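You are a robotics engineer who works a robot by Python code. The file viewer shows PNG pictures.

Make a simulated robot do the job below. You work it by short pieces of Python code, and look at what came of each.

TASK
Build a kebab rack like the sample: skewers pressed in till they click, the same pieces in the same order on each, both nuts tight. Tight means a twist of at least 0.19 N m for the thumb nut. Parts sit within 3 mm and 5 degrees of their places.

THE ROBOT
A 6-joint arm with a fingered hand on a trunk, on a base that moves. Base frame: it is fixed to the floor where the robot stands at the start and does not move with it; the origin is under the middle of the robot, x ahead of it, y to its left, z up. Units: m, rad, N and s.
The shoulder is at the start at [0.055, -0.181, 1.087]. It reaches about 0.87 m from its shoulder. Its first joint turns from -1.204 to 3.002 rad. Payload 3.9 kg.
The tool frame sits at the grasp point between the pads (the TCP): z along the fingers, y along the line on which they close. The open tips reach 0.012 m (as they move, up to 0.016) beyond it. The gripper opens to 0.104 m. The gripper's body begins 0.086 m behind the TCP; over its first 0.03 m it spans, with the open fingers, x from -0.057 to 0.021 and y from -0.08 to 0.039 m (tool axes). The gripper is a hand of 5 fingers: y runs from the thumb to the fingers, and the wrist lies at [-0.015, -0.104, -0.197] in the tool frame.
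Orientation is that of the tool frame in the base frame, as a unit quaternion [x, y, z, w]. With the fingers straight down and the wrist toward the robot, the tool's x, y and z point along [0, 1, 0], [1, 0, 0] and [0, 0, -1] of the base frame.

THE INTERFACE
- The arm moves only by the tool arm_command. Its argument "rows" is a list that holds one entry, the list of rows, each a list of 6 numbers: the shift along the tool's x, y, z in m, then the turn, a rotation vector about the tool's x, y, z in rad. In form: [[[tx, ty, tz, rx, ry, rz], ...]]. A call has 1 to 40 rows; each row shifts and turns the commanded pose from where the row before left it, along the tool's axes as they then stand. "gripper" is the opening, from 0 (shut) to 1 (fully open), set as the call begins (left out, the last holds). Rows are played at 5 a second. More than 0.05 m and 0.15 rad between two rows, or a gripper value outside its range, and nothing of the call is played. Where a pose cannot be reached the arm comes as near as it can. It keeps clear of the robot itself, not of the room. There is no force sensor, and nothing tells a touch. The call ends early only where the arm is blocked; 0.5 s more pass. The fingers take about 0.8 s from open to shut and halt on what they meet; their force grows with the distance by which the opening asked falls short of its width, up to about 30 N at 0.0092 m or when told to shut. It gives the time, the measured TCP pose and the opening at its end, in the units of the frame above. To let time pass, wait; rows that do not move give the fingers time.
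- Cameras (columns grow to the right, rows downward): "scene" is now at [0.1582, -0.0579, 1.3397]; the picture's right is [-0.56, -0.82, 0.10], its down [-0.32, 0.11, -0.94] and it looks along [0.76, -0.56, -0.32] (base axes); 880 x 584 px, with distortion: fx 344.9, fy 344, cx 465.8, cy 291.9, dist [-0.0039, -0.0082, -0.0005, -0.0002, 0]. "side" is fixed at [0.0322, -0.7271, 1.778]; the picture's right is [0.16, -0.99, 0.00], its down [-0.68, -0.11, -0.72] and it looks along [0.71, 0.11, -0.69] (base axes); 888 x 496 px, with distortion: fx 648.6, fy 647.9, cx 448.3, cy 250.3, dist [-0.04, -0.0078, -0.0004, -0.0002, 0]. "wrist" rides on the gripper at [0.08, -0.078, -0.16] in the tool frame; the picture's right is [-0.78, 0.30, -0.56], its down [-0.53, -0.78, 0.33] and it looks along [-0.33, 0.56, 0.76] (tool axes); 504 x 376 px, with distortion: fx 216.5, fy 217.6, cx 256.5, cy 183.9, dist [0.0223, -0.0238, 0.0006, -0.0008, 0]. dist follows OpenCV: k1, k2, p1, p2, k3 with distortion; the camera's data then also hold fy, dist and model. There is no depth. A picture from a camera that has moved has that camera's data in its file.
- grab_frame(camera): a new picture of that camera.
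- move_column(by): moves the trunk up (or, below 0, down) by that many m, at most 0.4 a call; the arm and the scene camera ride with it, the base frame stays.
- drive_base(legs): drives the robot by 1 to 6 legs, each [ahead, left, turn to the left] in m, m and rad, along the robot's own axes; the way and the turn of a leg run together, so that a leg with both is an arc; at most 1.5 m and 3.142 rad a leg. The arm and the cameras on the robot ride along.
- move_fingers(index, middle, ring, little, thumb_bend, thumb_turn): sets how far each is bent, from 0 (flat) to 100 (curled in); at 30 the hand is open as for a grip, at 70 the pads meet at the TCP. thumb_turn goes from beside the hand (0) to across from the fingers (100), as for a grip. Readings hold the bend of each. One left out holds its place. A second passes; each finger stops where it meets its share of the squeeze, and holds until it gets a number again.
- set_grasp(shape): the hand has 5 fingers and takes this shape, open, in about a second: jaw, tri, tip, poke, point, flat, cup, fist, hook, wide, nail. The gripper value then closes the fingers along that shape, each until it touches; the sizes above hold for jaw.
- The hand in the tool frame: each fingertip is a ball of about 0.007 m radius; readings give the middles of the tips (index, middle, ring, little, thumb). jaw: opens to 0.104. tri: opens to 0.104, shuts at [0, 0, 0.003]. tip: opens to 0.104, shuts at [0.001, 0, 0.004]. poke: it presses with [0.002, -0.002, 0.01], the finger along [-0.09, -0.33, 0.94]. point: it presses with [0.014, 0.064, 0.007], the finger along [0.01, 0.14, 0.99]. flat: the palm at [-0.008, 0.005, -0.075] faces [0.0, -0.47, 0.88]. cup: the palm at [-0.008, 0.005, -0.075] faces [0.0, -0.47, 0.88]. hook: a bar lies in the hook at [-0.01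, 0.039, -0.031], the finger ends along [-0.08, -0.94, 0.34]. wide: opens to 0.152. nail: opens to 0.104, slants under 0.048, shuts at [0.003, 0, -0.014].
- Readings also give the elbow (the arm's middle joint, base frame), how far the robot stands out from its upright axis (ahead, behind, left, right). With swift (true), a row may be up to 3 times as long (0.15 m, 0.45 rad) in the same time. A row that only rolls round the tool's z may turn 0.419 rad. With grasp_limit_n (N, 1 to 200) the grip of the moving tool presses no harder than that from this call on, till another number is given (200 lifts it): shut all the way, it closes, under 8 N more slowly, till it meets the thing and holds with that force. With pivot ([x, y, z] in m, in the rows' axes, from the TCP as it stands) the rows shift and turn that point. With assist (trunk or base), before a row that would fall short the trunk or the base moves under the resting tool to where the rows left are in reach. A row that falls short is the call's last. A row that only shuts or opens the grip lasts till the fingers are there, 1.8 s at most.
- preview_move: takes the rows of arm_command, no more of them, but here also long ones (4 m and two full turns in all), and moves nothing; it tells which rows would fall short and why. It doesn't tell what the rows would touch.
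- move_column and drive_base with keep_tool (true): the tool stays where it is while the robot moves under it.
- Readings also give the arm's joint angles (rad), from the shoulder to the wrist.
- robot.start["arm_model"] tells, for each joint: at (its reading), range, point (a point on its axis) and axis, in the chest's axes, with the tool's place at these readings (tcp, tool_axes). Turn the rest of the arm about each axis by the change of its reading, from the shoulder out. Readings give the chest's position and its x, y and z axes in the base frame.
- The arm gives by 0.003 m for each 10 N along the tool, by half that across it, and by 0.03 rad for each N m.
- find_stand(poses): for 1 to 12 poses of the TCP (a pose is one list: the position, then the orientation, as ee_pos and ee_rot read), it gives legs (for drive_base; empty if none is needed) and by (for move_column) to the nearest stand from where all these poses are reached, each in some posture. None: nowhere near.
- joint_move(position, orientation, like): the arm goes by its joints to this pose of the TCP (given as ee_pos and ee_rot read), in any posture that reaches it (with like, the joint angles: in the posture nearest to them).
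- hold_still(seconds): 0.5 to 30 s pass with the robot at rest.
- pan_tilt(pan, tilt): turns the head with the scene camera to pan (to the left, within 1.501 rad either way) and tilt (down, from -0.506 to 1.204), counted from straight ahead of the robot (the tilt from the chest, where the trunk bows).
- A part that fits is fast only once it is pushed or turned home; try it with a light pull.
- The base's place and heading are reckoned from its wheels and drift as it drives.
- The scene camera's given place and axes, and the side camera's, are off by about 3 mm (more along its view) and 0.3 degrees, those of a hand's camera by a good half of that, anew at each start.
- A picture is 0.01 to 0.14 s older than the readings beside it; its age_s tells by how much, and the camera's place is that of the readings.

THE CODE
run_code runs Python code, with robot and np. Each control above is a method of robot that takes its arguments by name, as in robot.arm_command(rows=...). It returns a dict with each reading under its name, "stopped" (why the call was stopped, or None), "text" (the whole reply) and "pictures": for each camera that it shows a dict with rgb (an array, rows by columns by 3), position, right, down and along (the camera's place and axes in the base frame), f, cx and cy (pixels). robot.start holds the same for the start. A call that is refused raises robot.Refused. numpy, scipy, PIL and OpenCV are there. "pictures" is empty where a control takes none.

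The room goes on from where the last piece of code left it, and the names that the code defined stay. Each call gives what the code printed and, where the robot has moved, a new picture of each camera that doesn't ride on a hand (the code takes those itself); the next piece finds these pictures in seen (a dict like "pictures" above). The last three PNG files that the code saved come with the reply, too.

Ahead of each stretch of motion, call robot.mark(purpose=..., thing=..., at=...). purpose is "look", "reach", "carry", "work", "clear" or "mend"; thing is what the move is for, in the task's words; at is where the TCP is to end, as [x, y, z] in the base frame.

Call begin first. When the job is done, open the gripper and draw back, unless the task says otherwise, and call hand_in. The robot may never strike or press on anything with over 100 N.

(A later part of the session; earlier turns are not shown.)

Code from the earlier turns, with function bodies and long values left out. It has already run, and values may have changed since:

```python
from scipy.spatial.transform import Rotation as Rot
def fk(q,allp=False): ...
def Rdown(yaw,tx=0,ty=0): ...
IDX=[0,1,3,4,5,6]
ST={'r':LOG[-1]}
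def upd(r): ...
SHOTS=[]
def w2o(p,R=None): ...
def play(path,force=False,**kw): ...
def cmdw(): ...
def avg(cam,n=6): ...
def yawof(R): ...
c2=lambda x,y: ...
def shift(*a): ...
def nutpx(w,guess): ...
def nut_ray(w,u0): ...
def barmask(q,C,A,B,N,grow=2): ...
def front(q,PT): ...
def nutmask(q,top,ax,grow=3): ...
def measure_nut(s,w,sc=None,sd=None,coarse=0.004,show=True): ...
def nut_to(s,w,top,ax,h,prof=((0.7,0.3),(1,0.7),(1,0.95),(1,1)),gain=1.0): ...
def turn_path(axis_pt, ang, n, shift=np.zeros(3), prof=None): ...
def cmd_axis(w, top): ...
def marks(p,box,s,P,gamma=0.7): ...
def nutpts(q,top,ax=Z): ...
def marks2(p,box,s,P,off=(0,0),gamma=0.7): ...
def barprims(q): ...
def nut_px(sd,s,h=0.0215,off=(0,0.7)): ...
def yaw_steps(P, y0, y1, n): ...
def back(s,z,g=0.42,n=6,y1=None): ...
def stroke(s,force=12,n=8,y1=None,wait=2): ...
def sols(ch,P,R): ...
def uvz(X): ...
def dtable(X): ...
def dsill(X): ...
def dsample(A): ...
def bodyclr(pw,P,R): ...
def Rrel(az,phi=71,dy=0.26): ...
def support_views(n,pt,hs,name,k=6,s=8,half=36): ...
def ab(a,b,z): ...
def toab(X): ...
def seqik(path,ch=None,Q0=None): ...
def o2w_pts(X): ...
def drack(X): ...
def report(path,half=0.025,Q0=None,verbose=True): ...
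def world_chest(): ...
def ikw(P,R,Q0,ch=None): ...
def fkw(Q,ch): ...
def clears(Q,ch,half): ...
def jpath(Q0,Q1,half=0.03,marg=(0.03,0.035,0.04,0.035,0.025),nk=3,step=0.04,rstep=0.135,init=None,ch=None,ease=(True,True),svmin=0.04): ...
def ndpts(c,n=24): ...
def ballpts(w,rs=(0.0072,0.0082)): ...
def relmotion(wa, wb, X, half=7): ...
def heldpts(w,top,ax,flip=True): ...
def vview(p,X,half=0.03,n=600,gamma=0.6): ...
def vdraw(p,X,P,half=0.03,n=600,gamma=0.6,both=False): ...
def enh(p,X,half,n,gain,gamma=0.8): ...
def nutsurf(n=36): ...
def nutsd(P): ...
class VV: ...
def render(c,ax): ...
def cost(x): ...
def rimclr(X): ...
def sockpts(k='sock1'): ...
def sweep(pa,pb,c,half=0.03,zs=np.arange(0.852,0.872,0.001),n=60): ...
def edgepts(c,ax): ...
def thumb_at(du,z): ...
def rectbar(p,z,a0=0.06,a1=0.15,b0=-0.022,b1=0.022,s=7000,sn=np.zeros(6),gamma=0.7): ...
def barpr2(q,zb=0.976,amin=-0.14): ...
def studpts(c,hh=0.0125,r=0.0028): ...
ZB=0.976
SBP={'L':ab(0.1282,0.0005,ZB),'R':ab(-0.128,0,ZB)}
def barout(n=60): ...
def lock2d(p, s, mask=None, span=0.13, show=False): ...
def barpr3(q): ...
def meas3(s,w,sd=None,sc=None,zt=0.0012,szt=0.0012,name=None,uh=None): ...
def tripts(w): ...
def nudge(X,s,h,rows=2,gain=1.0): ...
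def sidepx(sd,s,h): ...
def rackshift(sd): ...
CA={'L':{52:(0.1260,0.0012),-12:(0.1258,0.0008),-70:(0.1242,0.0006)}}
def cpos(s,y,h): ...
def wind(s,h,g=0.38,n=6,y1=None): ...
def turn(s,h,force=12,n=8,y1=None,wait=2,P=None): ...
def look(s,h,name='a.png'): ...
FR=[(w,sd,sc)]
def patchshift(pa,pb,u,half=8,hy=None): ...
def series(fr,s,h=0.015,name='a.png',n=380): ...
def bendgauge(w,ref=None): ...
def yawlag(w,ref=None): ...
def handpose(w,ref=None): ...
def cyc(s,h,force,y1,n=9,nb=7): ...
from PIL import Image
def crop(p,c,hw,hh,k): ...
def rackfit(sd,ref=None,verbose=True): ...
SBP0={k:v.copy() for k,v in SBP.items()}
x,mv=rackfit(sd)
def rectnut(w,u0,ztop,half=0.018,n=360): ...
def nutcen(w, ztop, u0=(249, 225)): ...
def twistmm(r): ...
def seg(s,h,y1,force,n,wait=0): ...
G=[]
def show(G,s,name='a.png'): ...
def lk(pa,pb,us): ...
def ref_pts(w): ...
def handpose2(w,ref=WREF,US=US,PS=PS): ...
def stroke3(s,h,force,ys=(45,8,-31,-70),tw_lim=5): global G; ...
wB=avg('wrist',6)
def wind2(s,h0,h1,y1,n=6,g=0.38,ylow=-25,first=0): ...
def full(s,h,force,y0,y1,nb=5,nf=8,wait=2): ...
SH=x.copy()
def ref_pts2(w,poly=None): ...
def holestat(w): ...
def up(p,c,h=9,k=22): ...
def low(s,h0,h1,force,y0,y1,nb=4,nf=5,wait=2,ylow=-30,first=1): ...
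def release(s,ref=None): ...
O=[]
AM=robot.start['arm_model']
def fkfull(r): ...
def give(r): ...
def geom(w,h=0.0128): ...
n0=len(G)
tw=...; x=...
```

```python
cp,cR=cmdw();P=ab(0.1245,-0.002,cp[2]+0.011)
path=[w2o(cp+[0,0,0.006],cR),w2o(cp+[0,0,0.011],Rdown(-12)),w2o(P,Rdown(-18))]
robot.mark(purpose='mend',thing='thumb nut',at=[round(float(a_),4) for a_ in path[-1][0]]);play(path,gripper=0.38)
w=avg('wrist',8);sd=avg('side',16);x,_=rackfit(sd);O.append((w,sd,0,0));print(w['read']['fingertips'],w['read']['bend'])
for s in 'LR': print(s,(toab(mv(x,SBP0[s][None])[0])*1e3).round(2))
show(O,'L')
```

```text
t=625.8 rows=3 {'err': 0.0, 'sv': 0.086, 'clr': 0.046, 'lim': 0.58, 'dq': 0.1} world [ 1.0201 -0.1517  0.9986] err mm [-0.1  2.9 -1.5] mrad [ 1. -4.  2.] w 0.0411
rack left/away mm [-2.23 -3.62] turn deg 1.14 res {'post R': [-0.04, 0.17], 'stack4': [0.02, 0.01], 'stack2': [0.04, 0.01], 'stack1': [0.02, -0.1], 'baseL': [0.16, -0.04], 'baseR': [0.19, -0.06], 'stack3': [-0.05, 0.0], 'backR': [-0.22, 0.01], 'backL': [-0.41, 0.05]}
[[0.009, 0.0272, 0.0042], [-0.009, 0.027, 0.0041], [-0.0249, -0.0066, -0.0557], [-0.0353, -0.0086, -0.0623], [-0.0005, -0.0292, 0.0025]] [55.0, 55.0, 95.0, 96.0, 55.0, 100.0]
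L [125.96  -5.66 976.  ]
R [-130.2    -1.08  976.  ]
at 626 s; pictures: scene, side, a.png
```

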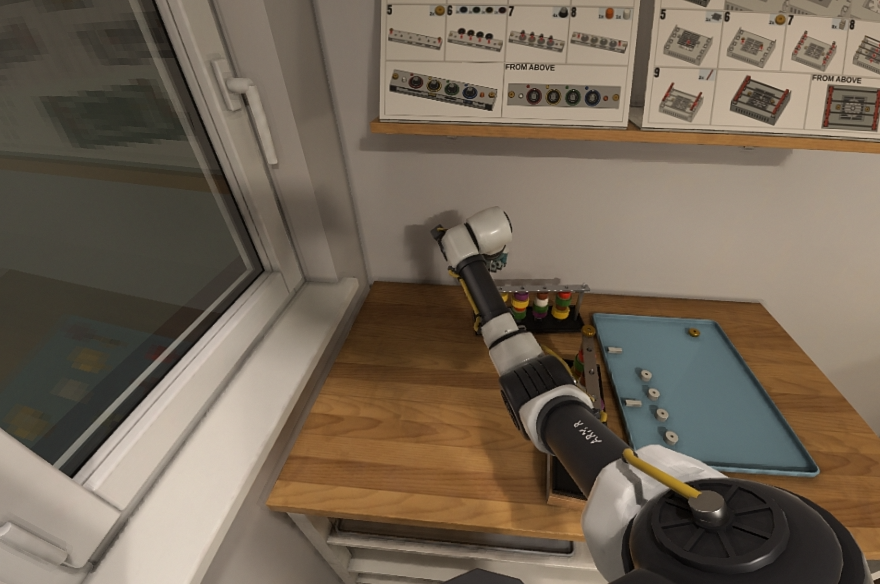

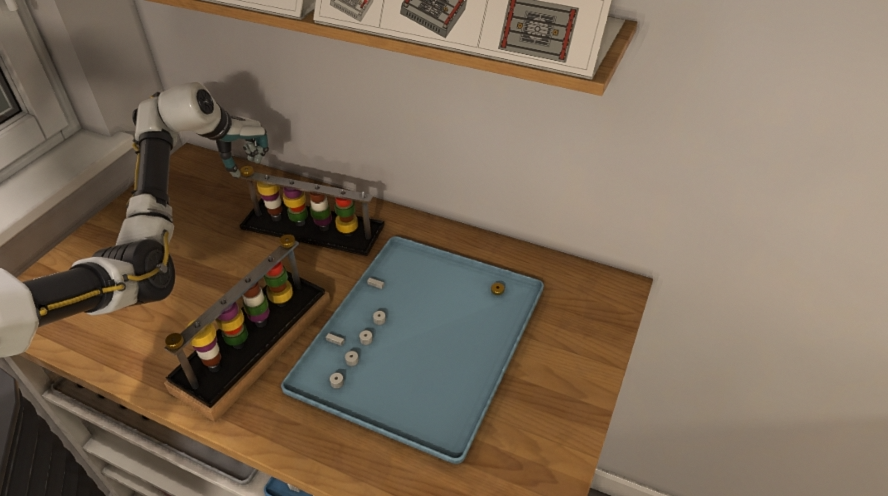

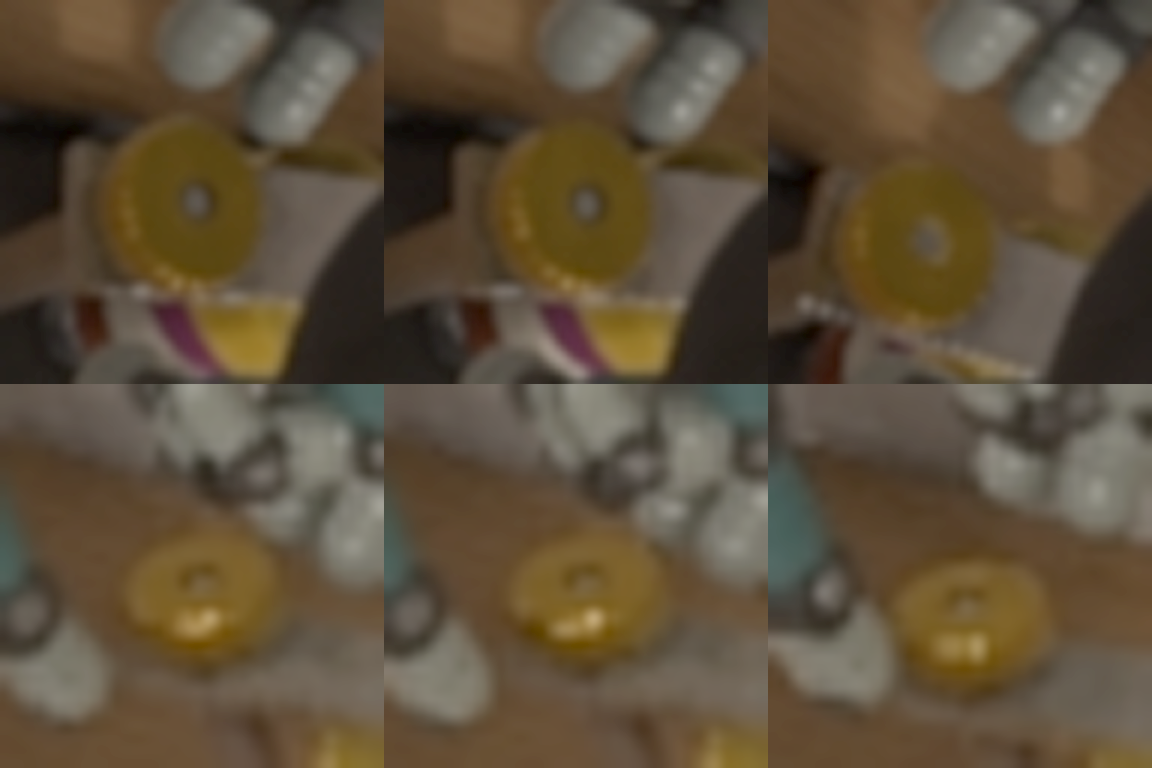

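```python
SH=x.copy()
for s in 'LR': SBP[s]=mv(SH,SBP0[s][None])[0]
CA['L']={52:(0.1212,-0.0047),-70:(0.1212,-0.0047)}
cp,cR=cmdw();P=cpos('L',12,0.009);path=[w2o(cp+(P-cp)*np.array([min(1,t*1.5),min(1,t*1.5),t]),Rdown(-18+30*t)) for t in(0.25,0.5,0.75,1)]
robot.mark(purpose='reach',thing='thumb nut',at=[round(float(a_),4) for a_ in path[-1][0]]);play(path)
r=upd(robot.move_fingers(thumb_turn=88));print(r['fingertips'],r['bend'],r['stopped'])
w=avg('wrist',8);sd=avg('side',10);print(*geom(w));show([(w,sd,0,0)],'L');Image.fromarray(crop(w,(250,230),50,50,8)).save('b.png')
```

```text
t=627.1 rows=4 {'err': 0.0, 'sv': 0.079, 'clr': 0.027, 'lim': 0.61, 'dq': 0.14} world [ 1.0156 -0.1553  0.9855] err mm [-1.4  2.2 -2.6] mrad [1. 2. 2.] w 0.0409
[[0.009, 0.0272, 0.0042], [-0.009, 0.027, 0.0041], [-0.0254, -0.0067, -0.0548], [-0.0353, -0.0086, -0.0623], [0.016, -0.0294, 0.0033]] [55.0, 55.0, 95.0, 96.0, 55.0, 91.0] None
nut [3.1 0.7] angles [ 12. -25. -23.] dist [27.1 29.  32.7] [55.0, 55.0, 95.0, 96.0, 55.0, 91.0] [0.2493, 0.0205, 1.277]
at 628 s; pictures: scene, side, a.png, b.png
```

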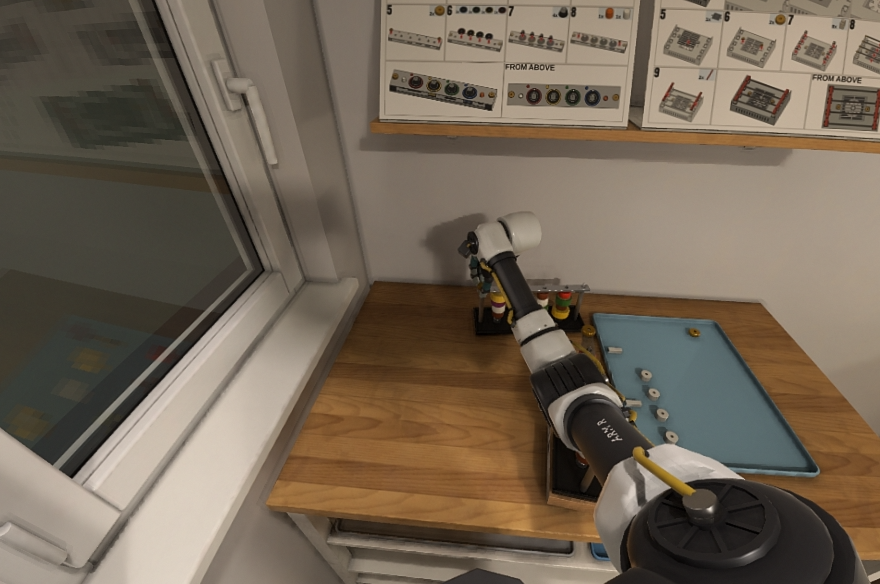

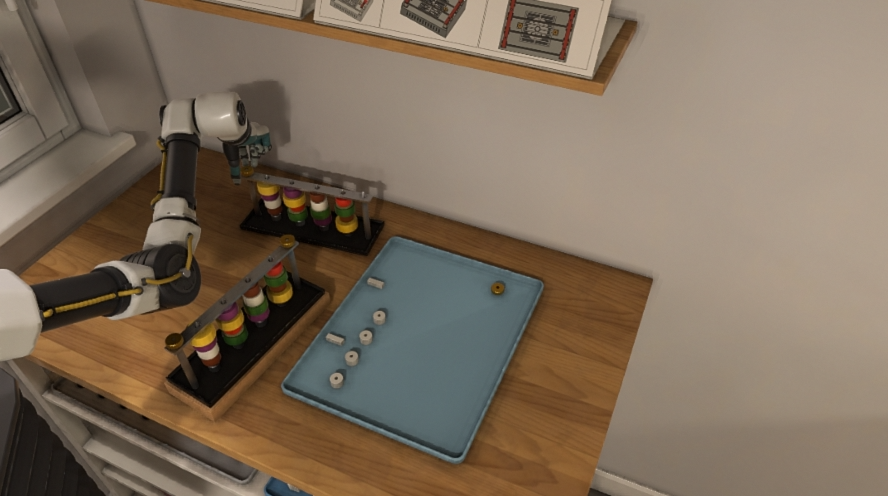

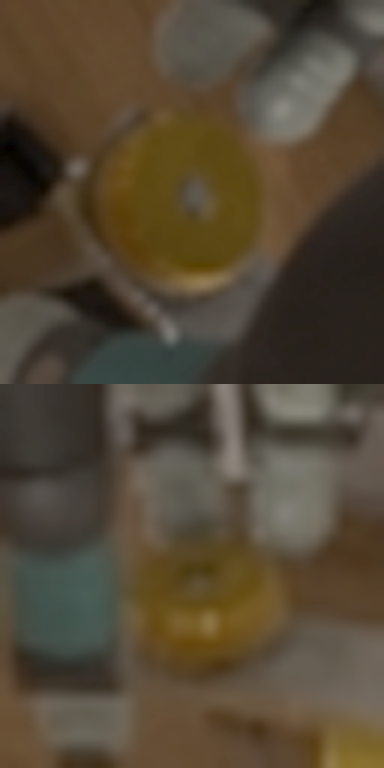

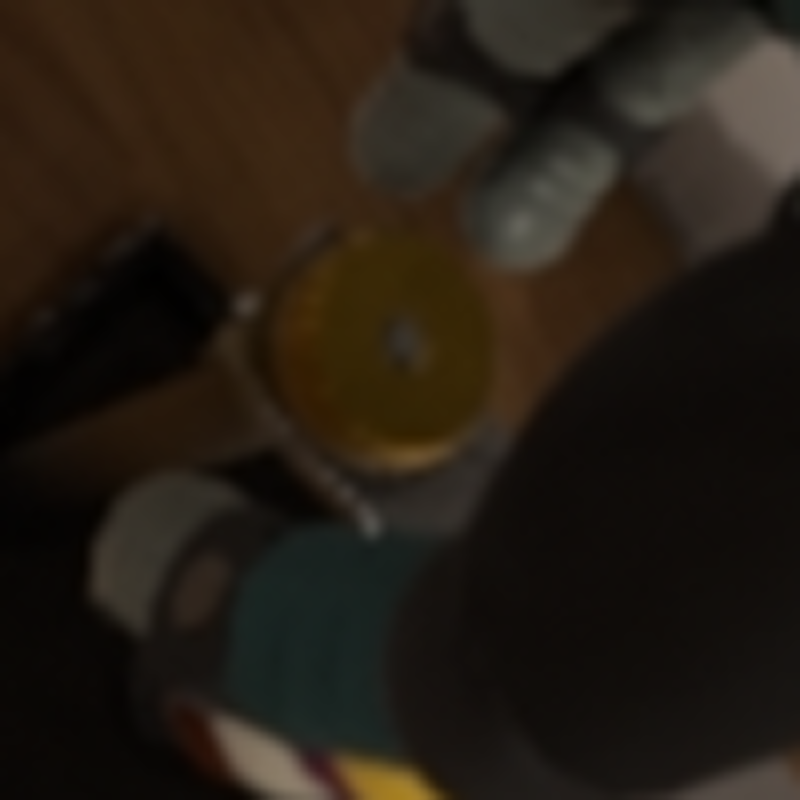

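```python
robot.mark(purpose='work',thing='thumb nut',at=[round(float(a_),4) for a_ in ST['cmd'][0]])
upd(robot.arm_command(rows=[[[0.]*6]],grasp_limit_n=30))
r=upd(robot.move_fingers(index=72,middle=72,thumb_bend=72,thumb_turn=92));print(r['fingertips'],r['bend'],r['stopped'],r['gripper_width'])
w=avg('wrist',8);sd=avg('side',10);print(*geom(w),r['ee_pos']);rackfit(sd);G.append((w,sd,12,30));show(G[-1:],'L');Image.fromarray(crop(w,(250,230),50,50,8)).save('b.png')
```

```text
[[0.0079, 0.0195, 0.0056], [-0.0109, 0.0131, 0.0055], [-0.0254, -0.0067, -0.0548], [-0.0353, -0.0086, -0.0623], [0.0107, -0.0127, 0.0043]] [59.0, 65.0, 95.0, 96.0, 70.0, 96.0] None 0.0155
nut [ 4.1 -0. ] angles [ 11. -49. -28.] dist [19.9 19.9 14.3] [59.0, 65.0, 95.0, 96.0, 70.0, 96.0] [0.2479, 0.0208, 1.2775] [1.015, -0.1553, 0.9869]
rack left/away mm [-2.18 -3.61] turn deg 1.16 res {'post R': [-0.03, 0.07], 'stack4': [0.01, 0.03], 'stack2': [0.07, 0.03], 'stack1': [0.01, -0.09], 'baseL': [0.19, -0.13], 'baseR': [0.16, -0.04], 'stack3': [-0.07, 0.01], 'backR': [-0.19, -0.0], 'backL': [-0.52, 0.05]}
at 630 s; pictures: scene, side, a.png, b.png
```

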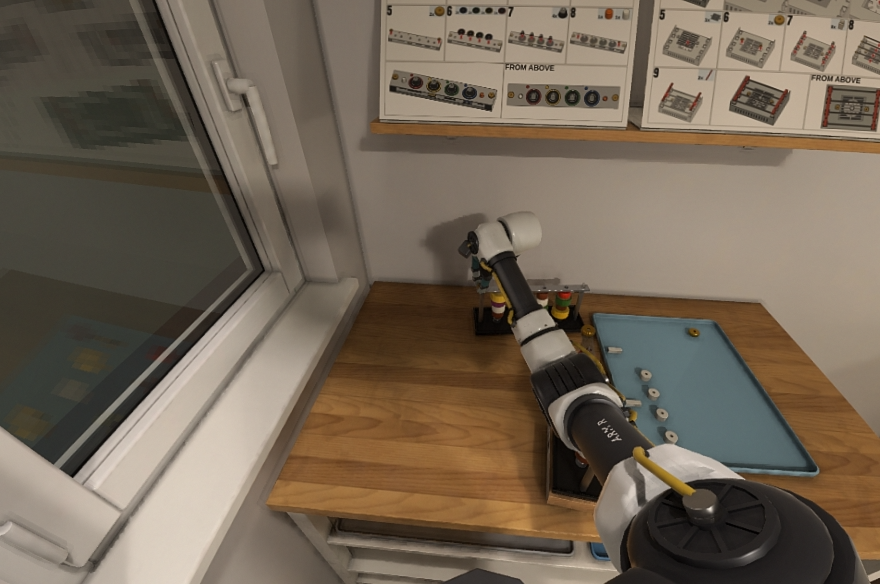

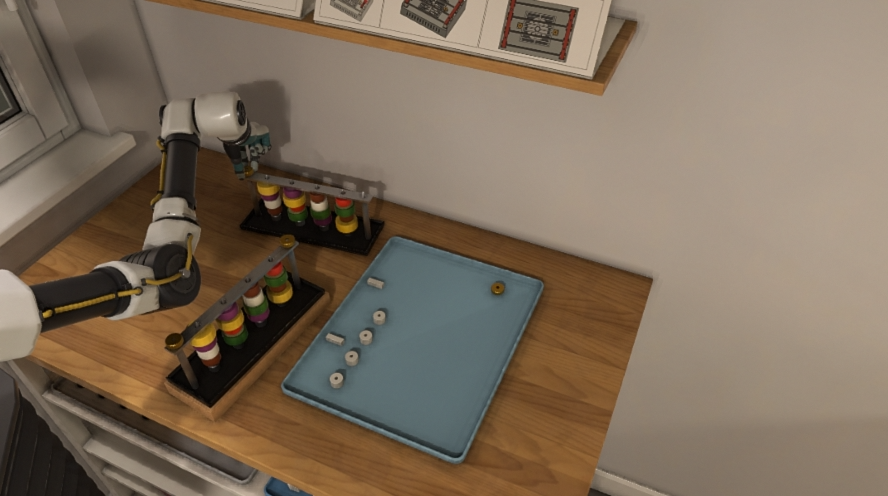

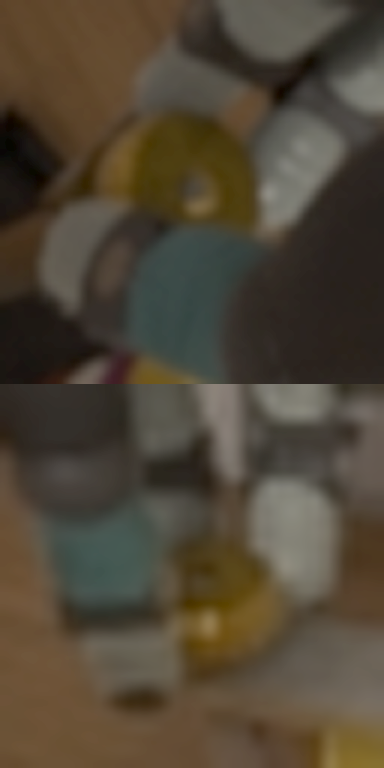

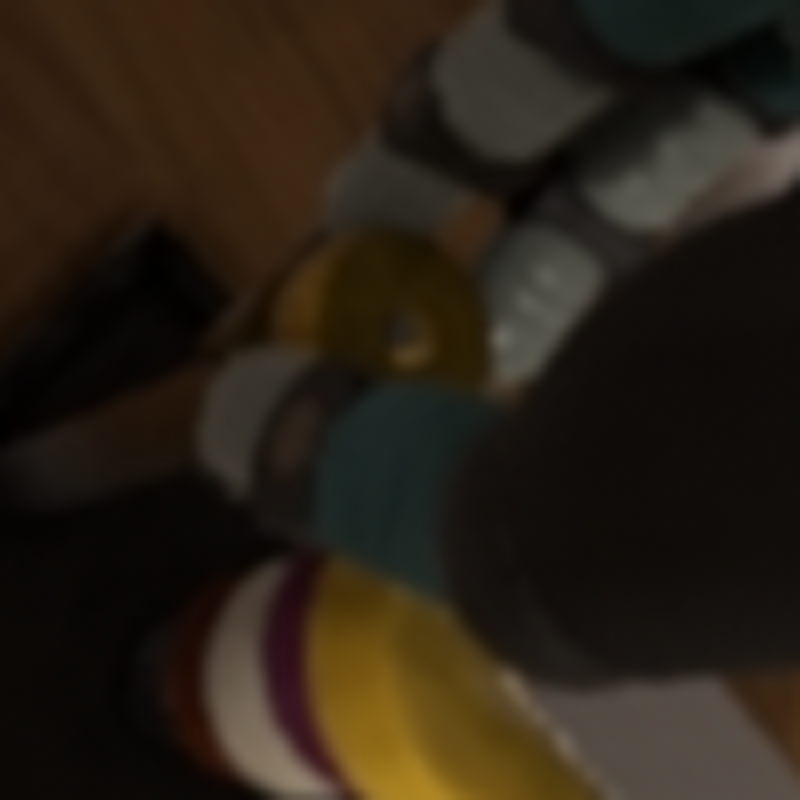

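```python
r=upd(robot.move_fingers(thumb_bend=80));print(r['fingertips'],r['bend'],r['stopped'],r['gripper_width'])
def peek(s,y):
    w=avg('wrist',8);sd=avg('side',12);print('  ',*geom(w),w['read']['ee_pos']);x,_=rackfit(sd,verbose=False);print('   rack',(x[:2]*1e3).round(2),np.degrees(x[2]).round(2),[w['read']['fingertips'][i] for i in(0,1,4)]);G.append((w,sd,y,30));return x,w['read']
x,r=peek('L',12)
def twist(s,h,y1,n=2):
    cp,cR=cmdw();y0=yawof(cR);path=[w2o(cpos(s,y_,h),Rdown(y_)) for y_ in np.linspace(y0,y1,n+1)[1:]]
    robot.mark(purpose='work',thing='thumb nut',at=[round(float(a_),4) for a_ in path[-1][0]]);play(path);return peek(s,y1)
if r['fingertips'][4][1]<-0.008: x,r=twist('L',0.009,-2)
show(G[-3:],'L')
```

```text
[[0.0065, 0.0142, 0.0059], [-0.0109, 0.0115, 0.0033], [-0.0254, -0.0067, -0.0548], [-0.0353, -0.0086, -0.0623], [0.0179, 0.0083, -0.0072]] [62.0, 67.0, 95.0, 96.0, 76.0, 94.0] None 0.0017
   nut [ 3.3 -5. ] angles [  10.  -41. -132.] dist [19.5 21.8 19.8] [62.0, 67.0, 95.0, 96.0, 76.0, 94.0] [0.2509, 0.0219, 1.277] [1.0168, -0.152, 0.9842]
   rack [-2.25 -4.74] 1.59 [[0.0065, 0.0142, 0.0059], [-0.0109, 0.0115, 0.0033], [0.0179, 0.0083, -0.0072]]
at 631 s; pictures: scene, side, a.png
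```

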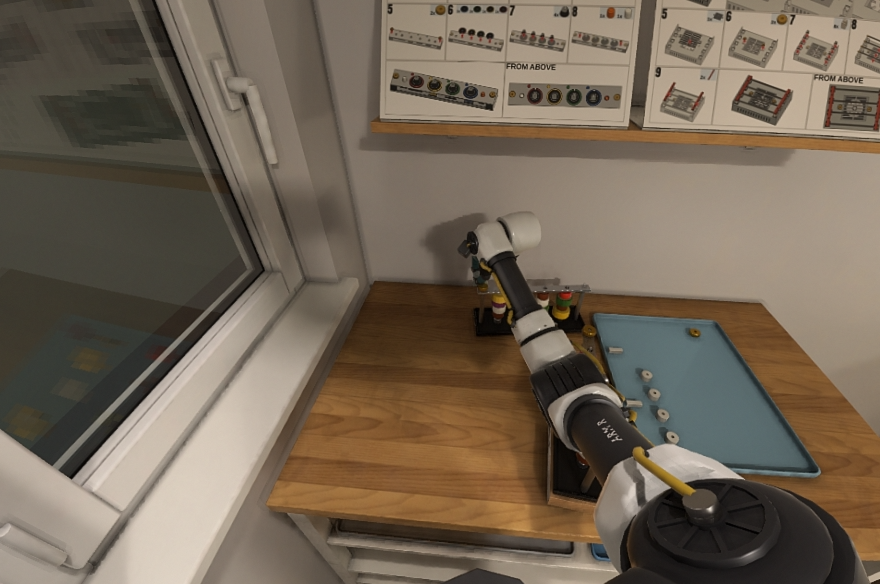

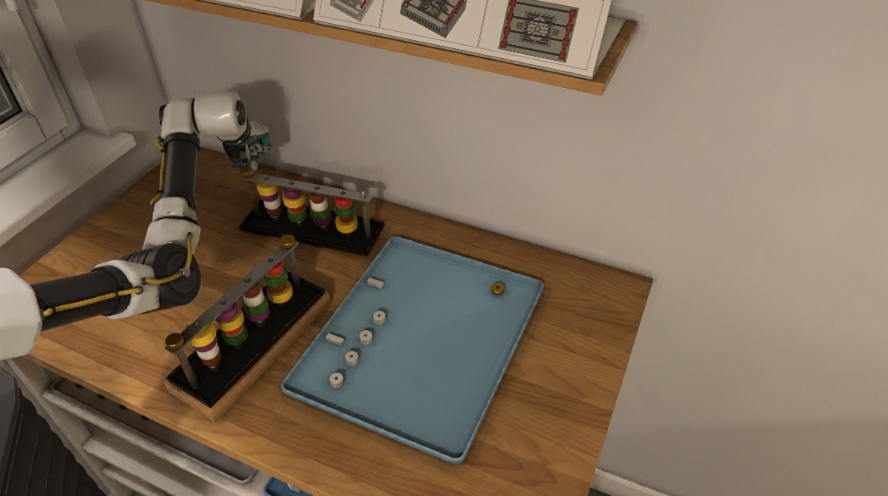

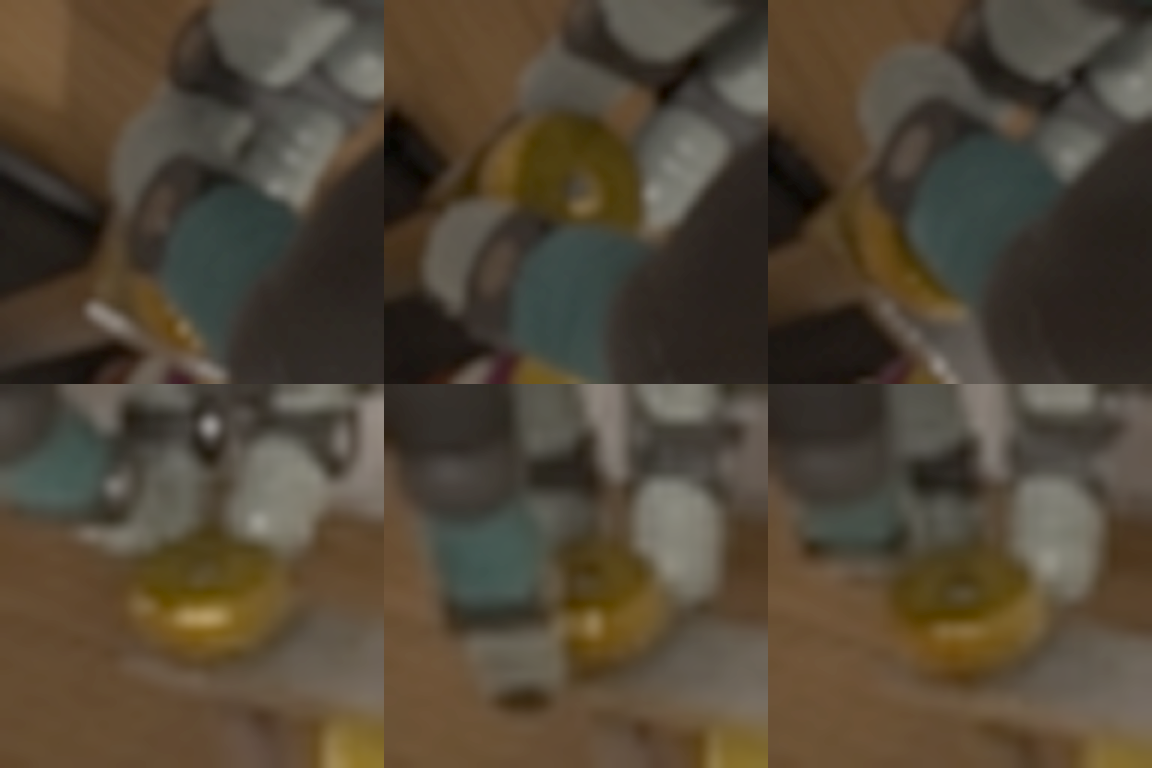

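```python
def circ3(t):
    t=np.array(t)[[0,1,4],:2]*1e3;A=2*(t[1:]-t[0]);b=(t[1:]**2).sum(1)-(t[0]**2).sum();c=np.linalg.solve(A,b);return c.round(1),round(float(np.linalg.norm(t[0]-c)),1)
for i,f_ in enumerate(FR): r=f_[0]['read'];print('FR',i,r['gripper_width'],*circ3(r['fingertips']),r['bend'])
for i,g_ in enumerate(G): r=g_[0]['read'];print('G',i,g_[3],'N',r['gripper_width'],*circ3(r['fingertips']),r['bend'],[r['fingertips'][k] for k in(0,1,4)])
ims=[crop(G[i][0],(255,225),42,42,7) for i in(7,9,10,11,12,14)]
I=np.vstack([np.hstack(ims[:3]),np.hstack(ims[3:])]);Image.fromarray((255*(I/255.)**0.6).astype(np.uint8)).save('a.png')
print(robot.start['text'][:3000])
```

```text
FR 0 0.0196 [-0.6  1.4] 17.2 [63.0, 64.0, 100.0, 100.0, 62.0, 100.0]
FR 1 0.0191 [-1.6  0. ] 17.5 [65.0, 64.0, 100.0, 100.0, 62.0, 100.0]
FR 2 0.0177 [0.4 0.9] 17.3 [63.0, 64.0, 100.0, 100.0, 63.0, 100.0]
FR 3 0.0178 [-1.1  0.4] 17.7 [64.0, 63.0, 100.0, 100.0, 63.0, 100.0]
FR 4 0.0169 [-0.4  0.2] 17.1 [64.0, 64.0, 100.0, 100.0, 63.0, 100.0]
FR 5 0.0148 [ 0.2 -0.7] 17.0 [64.0, 65.0, 100.0, 100.0, 62.0, 100.0]
FR 6 0.0148 [-2.9  0.2] 17.7 [65.0, 63.0, 100.0, 100.0, 63.0, 100.0]
FR 7 0.013 [ 0.9 -0.9] 16.4 [65.0, 65.0, 100.0, 100.0, 63.0, 100.0]
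FR 8 0.0146 [-0.9  0. ] 16.3 [65.0, 65.0, 100.0, 100.0, 63.0, 100.0]
FR 9 0.0152 [1.1 0.1] 15.9 [64.0, 70.0, 100.0, 100.0, 62.0, 100.0]
G 0 20 N 0.0161 [-3.2 -0. ] 17.5 [65.0, 63.0, 98.0, 99.0, 63.0, 100.0] [[0.009, 0.0126, 0.004], [-0.0084, 0.0167, 0.0041], [0.0007, -0.0171, 0.0029]]
G 1 20 N 0.0156 [-1.7  1.3] 16.8 [65.0, 63.0, 100.0, 100.0, 63.0, 100.0] [[0.0092, 0.0141, 0.003], [-0.0084, 0.0167, 0.0041], [0.0003, -0.0154, 0.001]]
G 2 20 N 0.0157 [-2.6  1.1] 16.7 [66.0, 63.0, 100.0, 100.0, 63.0, 100.0] [[0.0091, 0.013, 0.0036], [-0.0084, 0.0167, 0.0041], [0.0003, -0.0154, 0.001]]
G 3 20 N 0.0174 [-1.7  0.7] 17.2 [64.0, 63.0, 100.0, 100.0, 62.0, 100.0] [[0.0092, 0.0141, 0.0047], [-0.009, 0.0163, 0.0038], [0.0013, -0.0163, 0.0022]]
G 4 20 N 0.0162 [-1.4  1.3] 16.6 [64.0, 63.0, 100.0, 100.0, 63.0, 100.0] [[0.0092, 0.0141, 0.0047], [-0.0079, 0.0166, 0.0036], [0.0012, -0.0151, 0.0024]]
G 5 20 N 0.014 [-2.8  2.5] 13.4 [69.0, 64.0, 100.0, 100.0, 64.0, 100.0] [[0.0079, 0.0106, 0.0032], [-0.008, 0.0149, 0.0041], [0.0005, -0.0105, 0.0008]]
G 6 25 N 0.0154 [-2.3  1.7] 16.6 [64.0, 63.0, 100.0, 100.0, 63.0, 100.0] [[0.009, 0.0138, 0.0034], [-0.0092, 0.0168, 0.0032], [-0.0002, -0.0147, 0.002]]
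G 7 25 N 0.0153 [-2.3  1.7] 16.6 [64.0, 63.0, 100.0, 100.0, 63.0, 100.0] [[0.009, 0.0138, 0.0034], [-0.0092, 0.0168, 0.0032], [-0.0002, -0.0147, 0.002]]
G 8 15 N 0.0176 [-1.6  0.1] 16.9 [65.0, 64.0, 100.0, 100.0, 61.0, 100.0] [[0.009, 0.0132, 0.0042], [-0.0095, 0.015, 0.0035], [0.0015, -0.0165, 0.0016]]
G 9 25 N 0.0163 [-0.4  1.3] 16.7 [64.0, 63.0, 100.0, 100.0, 63.0, 100.0] [[0.0088, 0.0153, 0.0042], [-0.0087, 0.0159, 0.004], [-0.0003, -0.0154, 0.0007]]
G 10 25 N 0.015 [-3.5  1.6] 16.7 [66.0, 62.0, 100.0, 100.0, 64.0, 100.0] [[0.0086, 0.0131, 0.0038], [-0.0082, 0.0176, 0.0039], [-0.0022, -0.0151, 0.0014]]
G 11 28 N 0.0154 [-4.8  2.7] 16.6 [68.0, 62.0, 100.0, 100.0, 64.0, 100.0] [[0.0098, 0.0106, 0.0034], [-0.0088, 0.0188, 0.003], [-0.0091, -0.0134, 0.0011]]
G 12 22 N 0.0174 [-4.3  1.9] 16.6 [67.0, 63.0, 100.0, 100.0, 63.0, 100.0] [[0.0087, 0.0122, 0.0033], [-0.0092, 0.0178, 0.0038], [-0.0068, -0.0145, 0.0022]]
G 13 22 N 0.0139 [-11.6 -15.3] 28.2 [71.0, 67.0, 100.0, 100.0, 75.0, 98.0] [[0.0061, 0.0066, 0.0013], [-0.0093, 0.0128, 0.0021], [0.0097, 0.0031, -0.0039]]
G 14 30 N 0.0155 [3.1 2.9] 17.3 [59.0, 65.0, 95.0, 96.0, 70.0, 96.0] [[0.0079, 0.0195, 0.0056], [-0.0109, 0.0131, 0.0055], [0.0107, -0.0127, 0.0043]]
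G 15 30 N 0.0017 [ 1.3 -9.8] 24.5 [62.0, 67.0, 95.0, 96.0, 76.0, 94.0] [[0.0065, 0.0142, 0.0059], [-0.0109, 0.0115, 0.0033], [0.0179, 0.0083, -0.0072]]
time_s: 0.0
ee_pos: [0.3713, -0.3245, 1.1169]
ee_rot: [0.707, 0.708, 0.0, -0.001]
gripper_width: 0.1036
shape: jaw
bend: [30.0, 30.0, 30.0, 30.0, 30.0, 97.0]
fingertips: [[0.0061, 0.0582, 0.0035], [-0.0113, 0.0592, 0.0038], [-0.0273, 0.0588, -0.0001], [-0.0432, 0.0577, -0.02], [0.0001, -0.0592, 0.0018]]
joint angles: [0.675, 2.03, 0.0, 1.993, -1.206, 1.257, -2.745]
elbow: [0.0101, -0.4782, 1.2308]
trunk travel left (down, up): [-0.2, 0.257]
robot x, y, heading: [-0.0024, 0.0027, -0.002]
stands out: [0.447, 0.284, 0.284, 0.559]
chest position: [0.0179, -0.0042, 1.0918]
chest axes: [[0.9849, 0.0006, -0.1731], [0.0, 1.0, 0.0036], [0.1731, -0.0036, 0.9849]]
head pan, tilt: [-0.606, 0.187]
at 631 s; pictures: a.png
```

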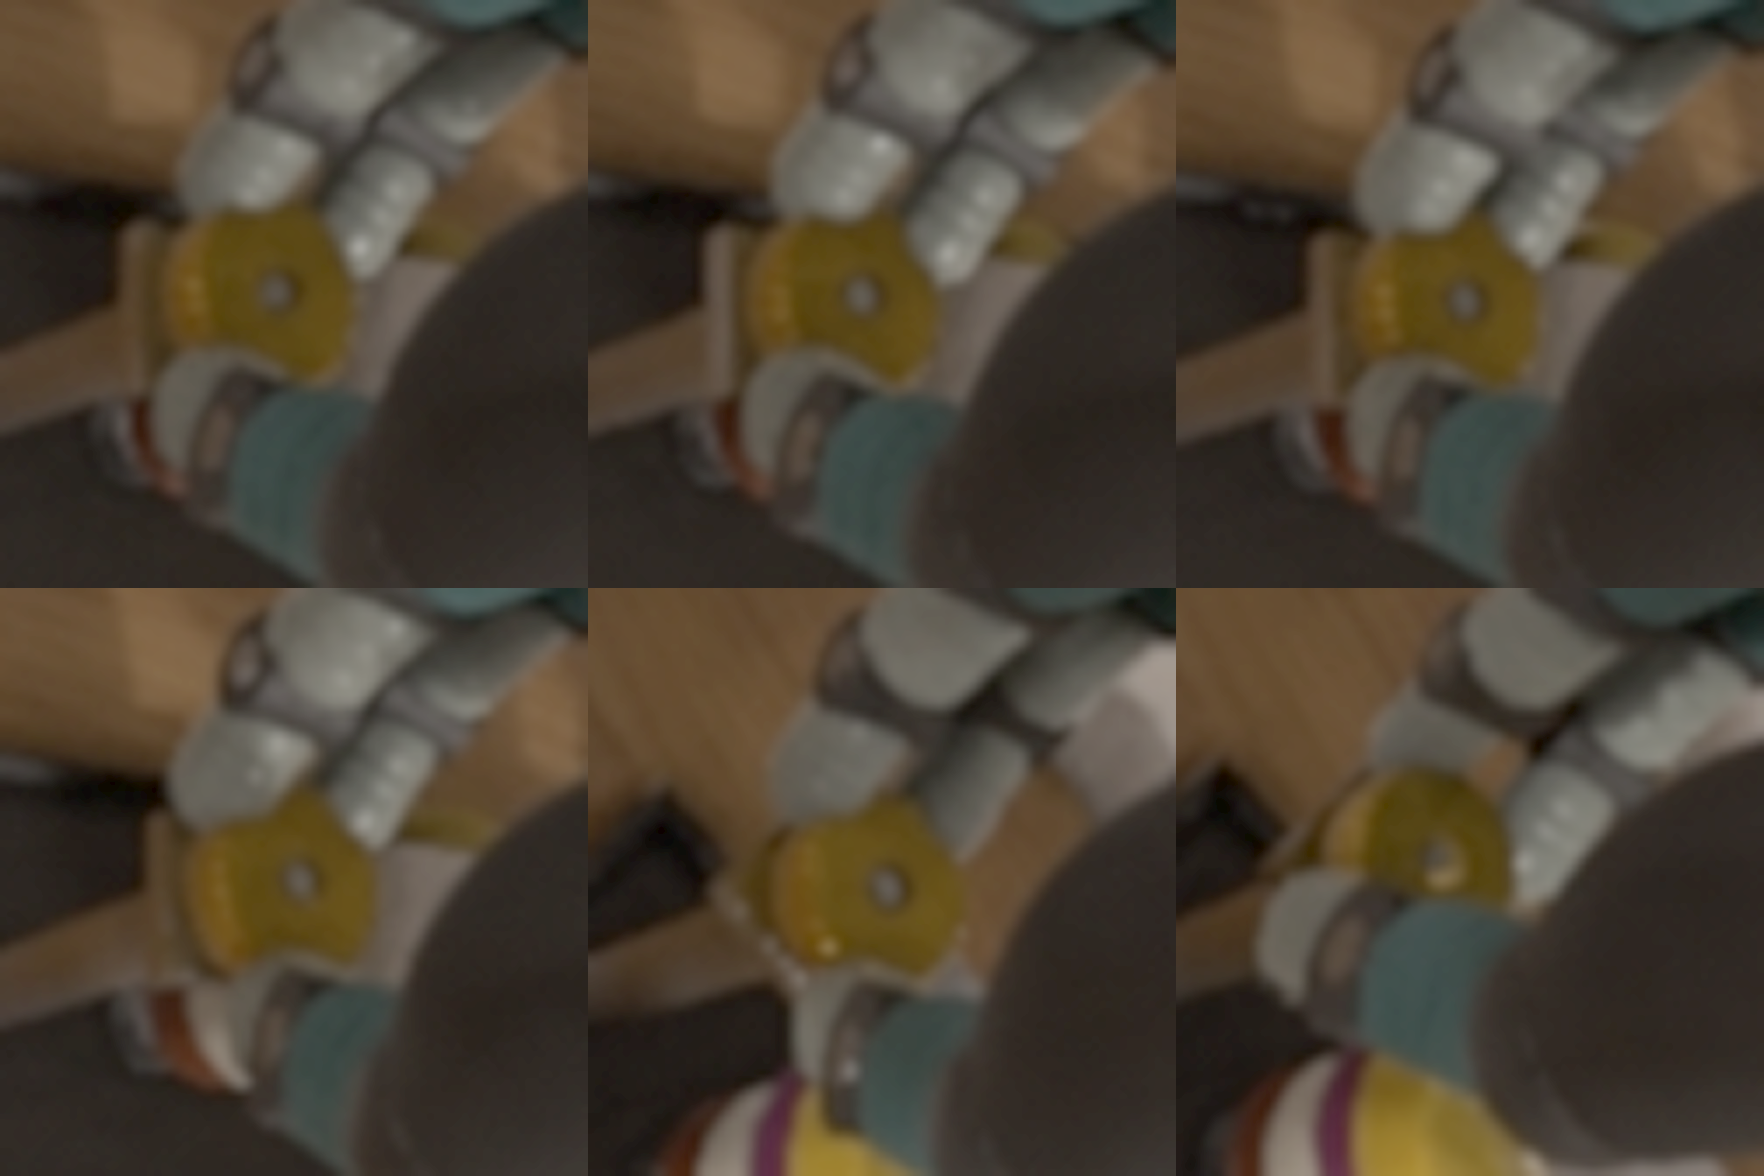

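```python
robot.mark(purpose='mend',thing='thumb nut',at=[round(float(a_),4) for a_ in ST['cmd'][0]])
r=upd(robot.move_fingers(index=54,middle=54,thumb_bend=52,thumb_turn=84));print(r['fingertips'],r['bend'],r['stopped'])
w=avg('wrist',8);sd=avg('side',16);x,_=rackfit(sd);O.append((w,sd,0,0));print(*geom(w),w['read']['ee_pos'])
for s in 'LR': print(s,(toab(mv(x,SBP0[s][None])[0])*1e3).round(2))
show(O[-3:],'L')
# trunk roll against the arm's sideways reach, as a rough force gauge
D=[]
for p in SHOTS:
    r_=p.get('read')
    if not r_ or 'chest axes' not in r_: continue
    if abs(r_['chest position'][2]-1.277)>0.004: continue
    C=np.array(r_['chest axes']);pp,RR,pts=fk(np.array(r_['joint angles']),True);com=(pts[1]*1.5+pts[3]*3+pts[4]*1.5+pts[5]*2+pts[6]*1+(pts[6]+pp)/2*1.2)
    D.append([C[1,2],C[0,2],com[0],com[1],r_['time_s']])
D=np.unique(np.array(D),axis=0);print(len(D),D[:,2:4].min(0),D[:,2:4].max(0))
for k,j in[(0,3),(1,2)]:
    A=np.c_[np.ones(len(D)),D[:,j]*9.81];co=np.linalg.lstsq(A,D[:,k],rcond=None)[0];print('mrad per N m',co[1]*1e3,'rms',np.std(D[:,k]-A@co)*1e3)
```

```text
[[0.0061, 0.0268, 0.0053], [-0.0109, 0.0282, 0.004], [-0.0254, -0.0067, -0.0548], [-0.0353, -0.0086, -0.0623], [0.0235, -0.0334, 0.0014]] [54.0, 54.0, 95.0, 96.0, 51.0, 87.0] None
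rack left/away mm [-2.2 -4.7] turn deg 1.57 res {'post R': [0.02, 0.16], 'stack4': [-0.04, -0.06], 'stack2': [0.01, 0.05], 'stack1': [0.09, -0.1], 'baseL': [0.35, -0.22], 'baseR': [0.09, 0.05], 'stack3': [-0.05, 0.01], 'backR': [-0.18, -0.05], 'backL': [-0.72, 0.09]}
nut [ 3.9 -1.7] angles [  4. -26. -32.] dist [28.6 33.4 37.2] [54.0, 54.0, 95.0, 96.0, 51.0, 87.0] [0.2499, 0.023, 1.2774] [1.0151, -0.1549, 0.9864]
L [125.97  -7.7  976.  ]
R [-130.15   -1.2   976.  ]
Traceback (most recent call last):
  File "code358", line 13, in <module>
    C=np.array(r_['chest axes']);pp,RR,pts=fk(np.array(r_['joint angles']),True);com=(pts[1]*1.5+pts[3]*3+pts[4]*1.5+pts[5]*2+pts[6]*1+(pts[6]+pp)/2*1.2)
                                           ~~^^^^^^^^^^^^^^^^^^^^^^^^^^^^^^^^^^^
  File "code5", line 11, in fk
    if np.linalg.norm(AX[i])<.5: continue
                      ~~^^^
KeyError: 0
at 632 s; pictures: scene, side, a.png
```

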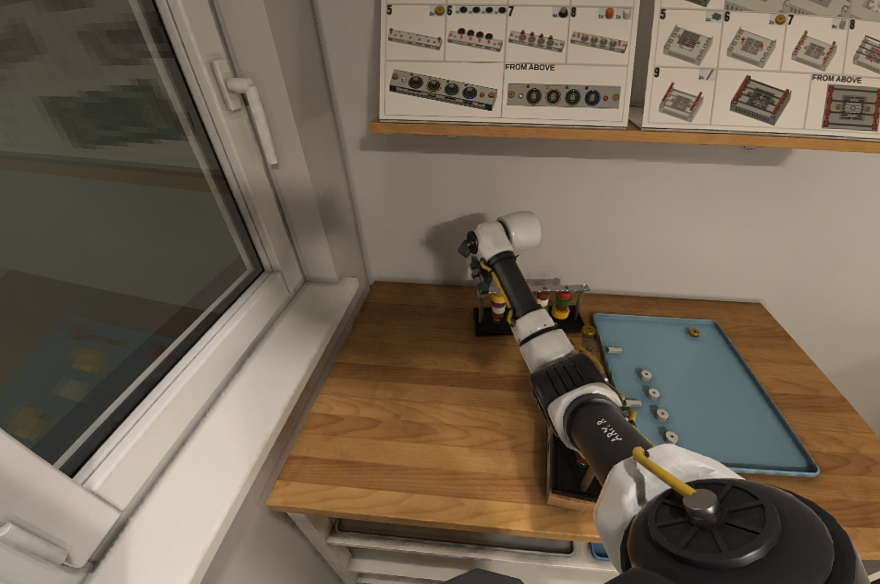

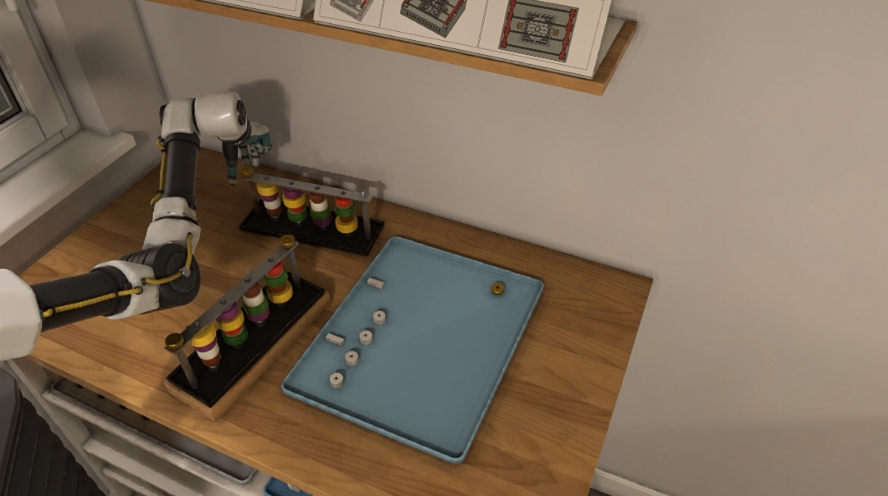

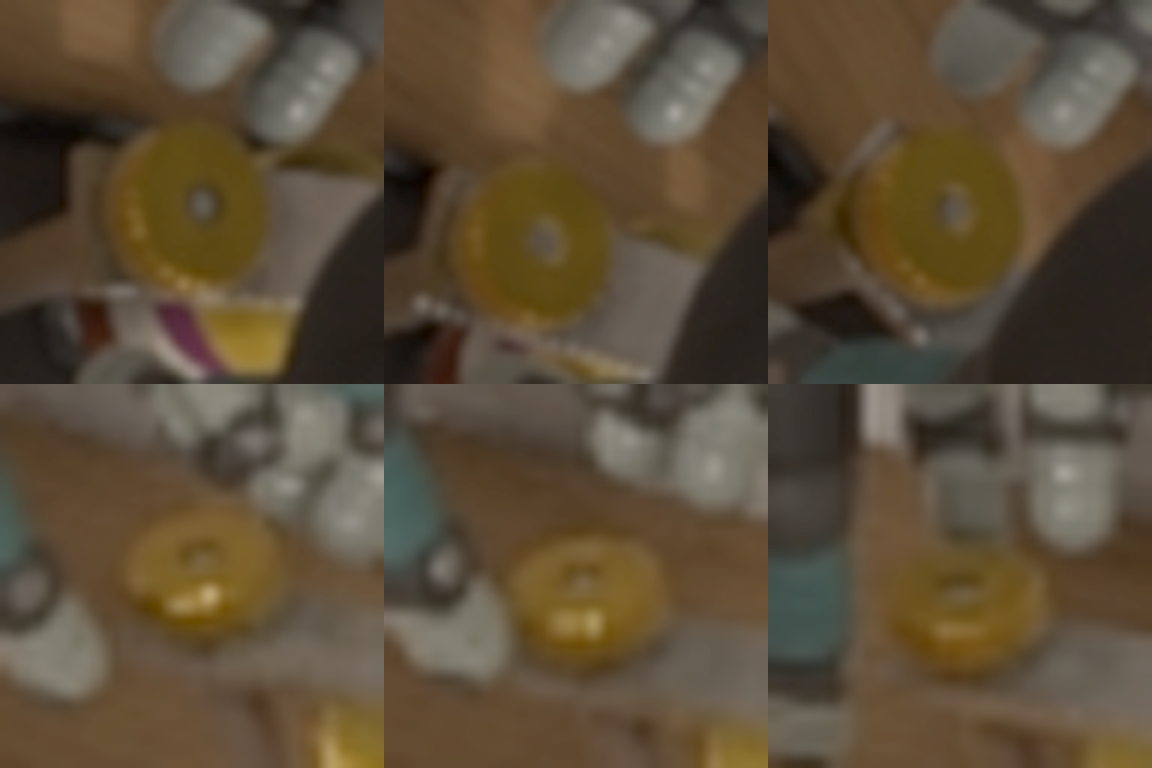

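```python
SH=x.copy()
for s in 'LR': SBP[s]=mv(SH,SBP0[s][None])[0]
def linkpts(q):
    R=np.eye(3);t=np.zeros(3);pts=[]
    for i in range(7):
        c=np.array(AM['point'][i]);pts.append(R@c+t);ax=np.array(AM['axis'][i])
        if not ax.any(): continue
        Ri=Rot.from_rotvec(ax/np.linalg.norm(ax)*(q[i]-AM['at'][i])).as_matrix();t=t+R@(c-Ri@c);R=R@Ri
    return R@np.array(AM['tcp'])+t,np.array(pts)
D=[]
for p in SHOTS:
    r_=p.get('read')
    if not r_ or 'chest axes' not in r_: continue
    C=np.array(r_['chest axes']);pp,pts=linkpts(r_['joint angles']);com=(pts[1]*1.5+pts[3]*3+pts[4]*1.5+pts[5]*2+pts[6]*1+(pts[6]+pp)/2*1.2)
    D.append([C[1,2],C[0,2],com[0],com[1],r_['time_s'],r_['chest position'][2]])
D=np.unique(np.array(D),axis=0);print(len(D),np.unique(D[:,5].round(2),return_counts=True))
for zc in np.unique(D[:,5].round(2)):
    E=D[np.abs(D[:,5]-zc)<0.005]
    if len(E)<8: continue
    for k,j in[(0,3),(1,2)]:
        A=np.c_[np.ones(len(E)),E[:,j]*9.81];co=np.linalg.lstsq(A,E[:,k],rcond=None)[0];print(zc,len(E),'roll' if k==0 else 'pitch','mrad per N m',(co[1]*1e3).round(3),'rms',(np.std(E[:,k]-A@co)*1e3).round(2),'span N m',(np.ptp(E[:,j])*9.81).round(1))
for nm,w_ in [('G7',G[7][0]),('G9',G[9][0]),('G10',G[10][0]),('O0',O[0][0]),('G11',G[11][0]),('O1',O[1][0]),('G12',G[12][0]),('G13',G[13][0]),('G14',G[14][0]),('G15',G[15][0]),('now',w),('G8',G[8][0]),('G2',G[2][0]),('FR8',FR[8][0]),('FR9',FR[9][0])]:
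    C=np.array(w_['read']['chest axes']);print(nm,'roll,pitch mrad',(C[1,2]*1e3).round(1),(C[0,2]*1e3).round(1),'yaw',(np.arctan2(C[0,1],C[0,0])*1e3).round(1),w_['read']['chest position'],w_['read']['robot x, y, heading'])
```

```text
265 (array([1.28]), array([265]))
1.28 265 roll mrad per N m -0.086 rms 0.27 span N m 34.5
1.28 265 pitch mrad per N m -0.089 rms 0.49 span N m 26.6
G7 roll,pitch mrad 3.0 -19.6 yaw 417.9 [0.2509, 0.0238, 1.2767] [0.2694, 0.0348, 0.42]
G9 roll,pitch mrad 2.8 -19.4 yaw 417.8 [0.2497, 0.0225, 1.277] [0.2694, 0.0348, 0.42]
G10 roll,pitch mrad 2.4 -20.7 yaw 418.3 [0.2515, 0.0249, 1.2765] [0.2695, 0.0349, 0.422]
O0 roll,pitch mrad 3.1 -18.6 yaw 417.9 [0.2487, 0.0224, 1.2765] [0.2694, 0.0348, 0.42]
G11 roll,pitch mrad 2.0 -20.1 yaw 418.1 [0.2509, 0.0252, 1.2776] [0.2695, 0.0349, 0.422]
O1 roll,pitch mrad 2.9 -18.8 yaw 417.8 [0.251, 0.0222, 1.2767] [0.2694, 0.0348, 0.42]
G12 roll,pitch mrad 2.1 -18.6 yaw 418.3 [0.2497, 0.0225, 1.2763] [0.2694, 0.0349, 0.422]
G13 roll,pitch mrad 2.3 -20.9 yaw 418.3 [0.2513, 0.0243, 1.2778] [0.2696, 0.0349, 0.422]
G14 roll,pitch mrad 3.1 -17.5 yaw 417.8 [0.2479, 0.0208, 1.2775] [0.2694, 0.0348, 0.42]
G15 roll,pitch mrad 3.3 -19.7 yaw 417.9 [0.2509, 0.0219, 1.277] [0.2694, 0.0349, 0.42]
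now roll,pitch mrad 3.5 -18.4 yaw 417.9 [0.2499, 0.023, 1.2774] [0.2694, 0.0348, 0.42]
G8 roll,pitch mrad 2.9 -20.3 yaw 417.9 [0.2509, 0.022, 1.2788] [0.2694, 0.0348, 0.42]
G2 roll,pitch mrad 2.8 -20.0 yaw 417.7 [0.2498, 0.0236, 1.2775] [0.2694, 0.0348, 0.42]
FR8 roll,pitch mrad 2.8 -19.1 yaw 417.8 [0.2492, 0.0228, 1.2774] [0.2694, 0.0348, 0.42]
FR9 roll,pitch mrad 2.7 -18.0 yaw 417.9 [0.2488, 0.0223, 1.2768] [0.2693, 0.0349, 0.42]
at 632 s; pictures: none, as the robot has not moved
```

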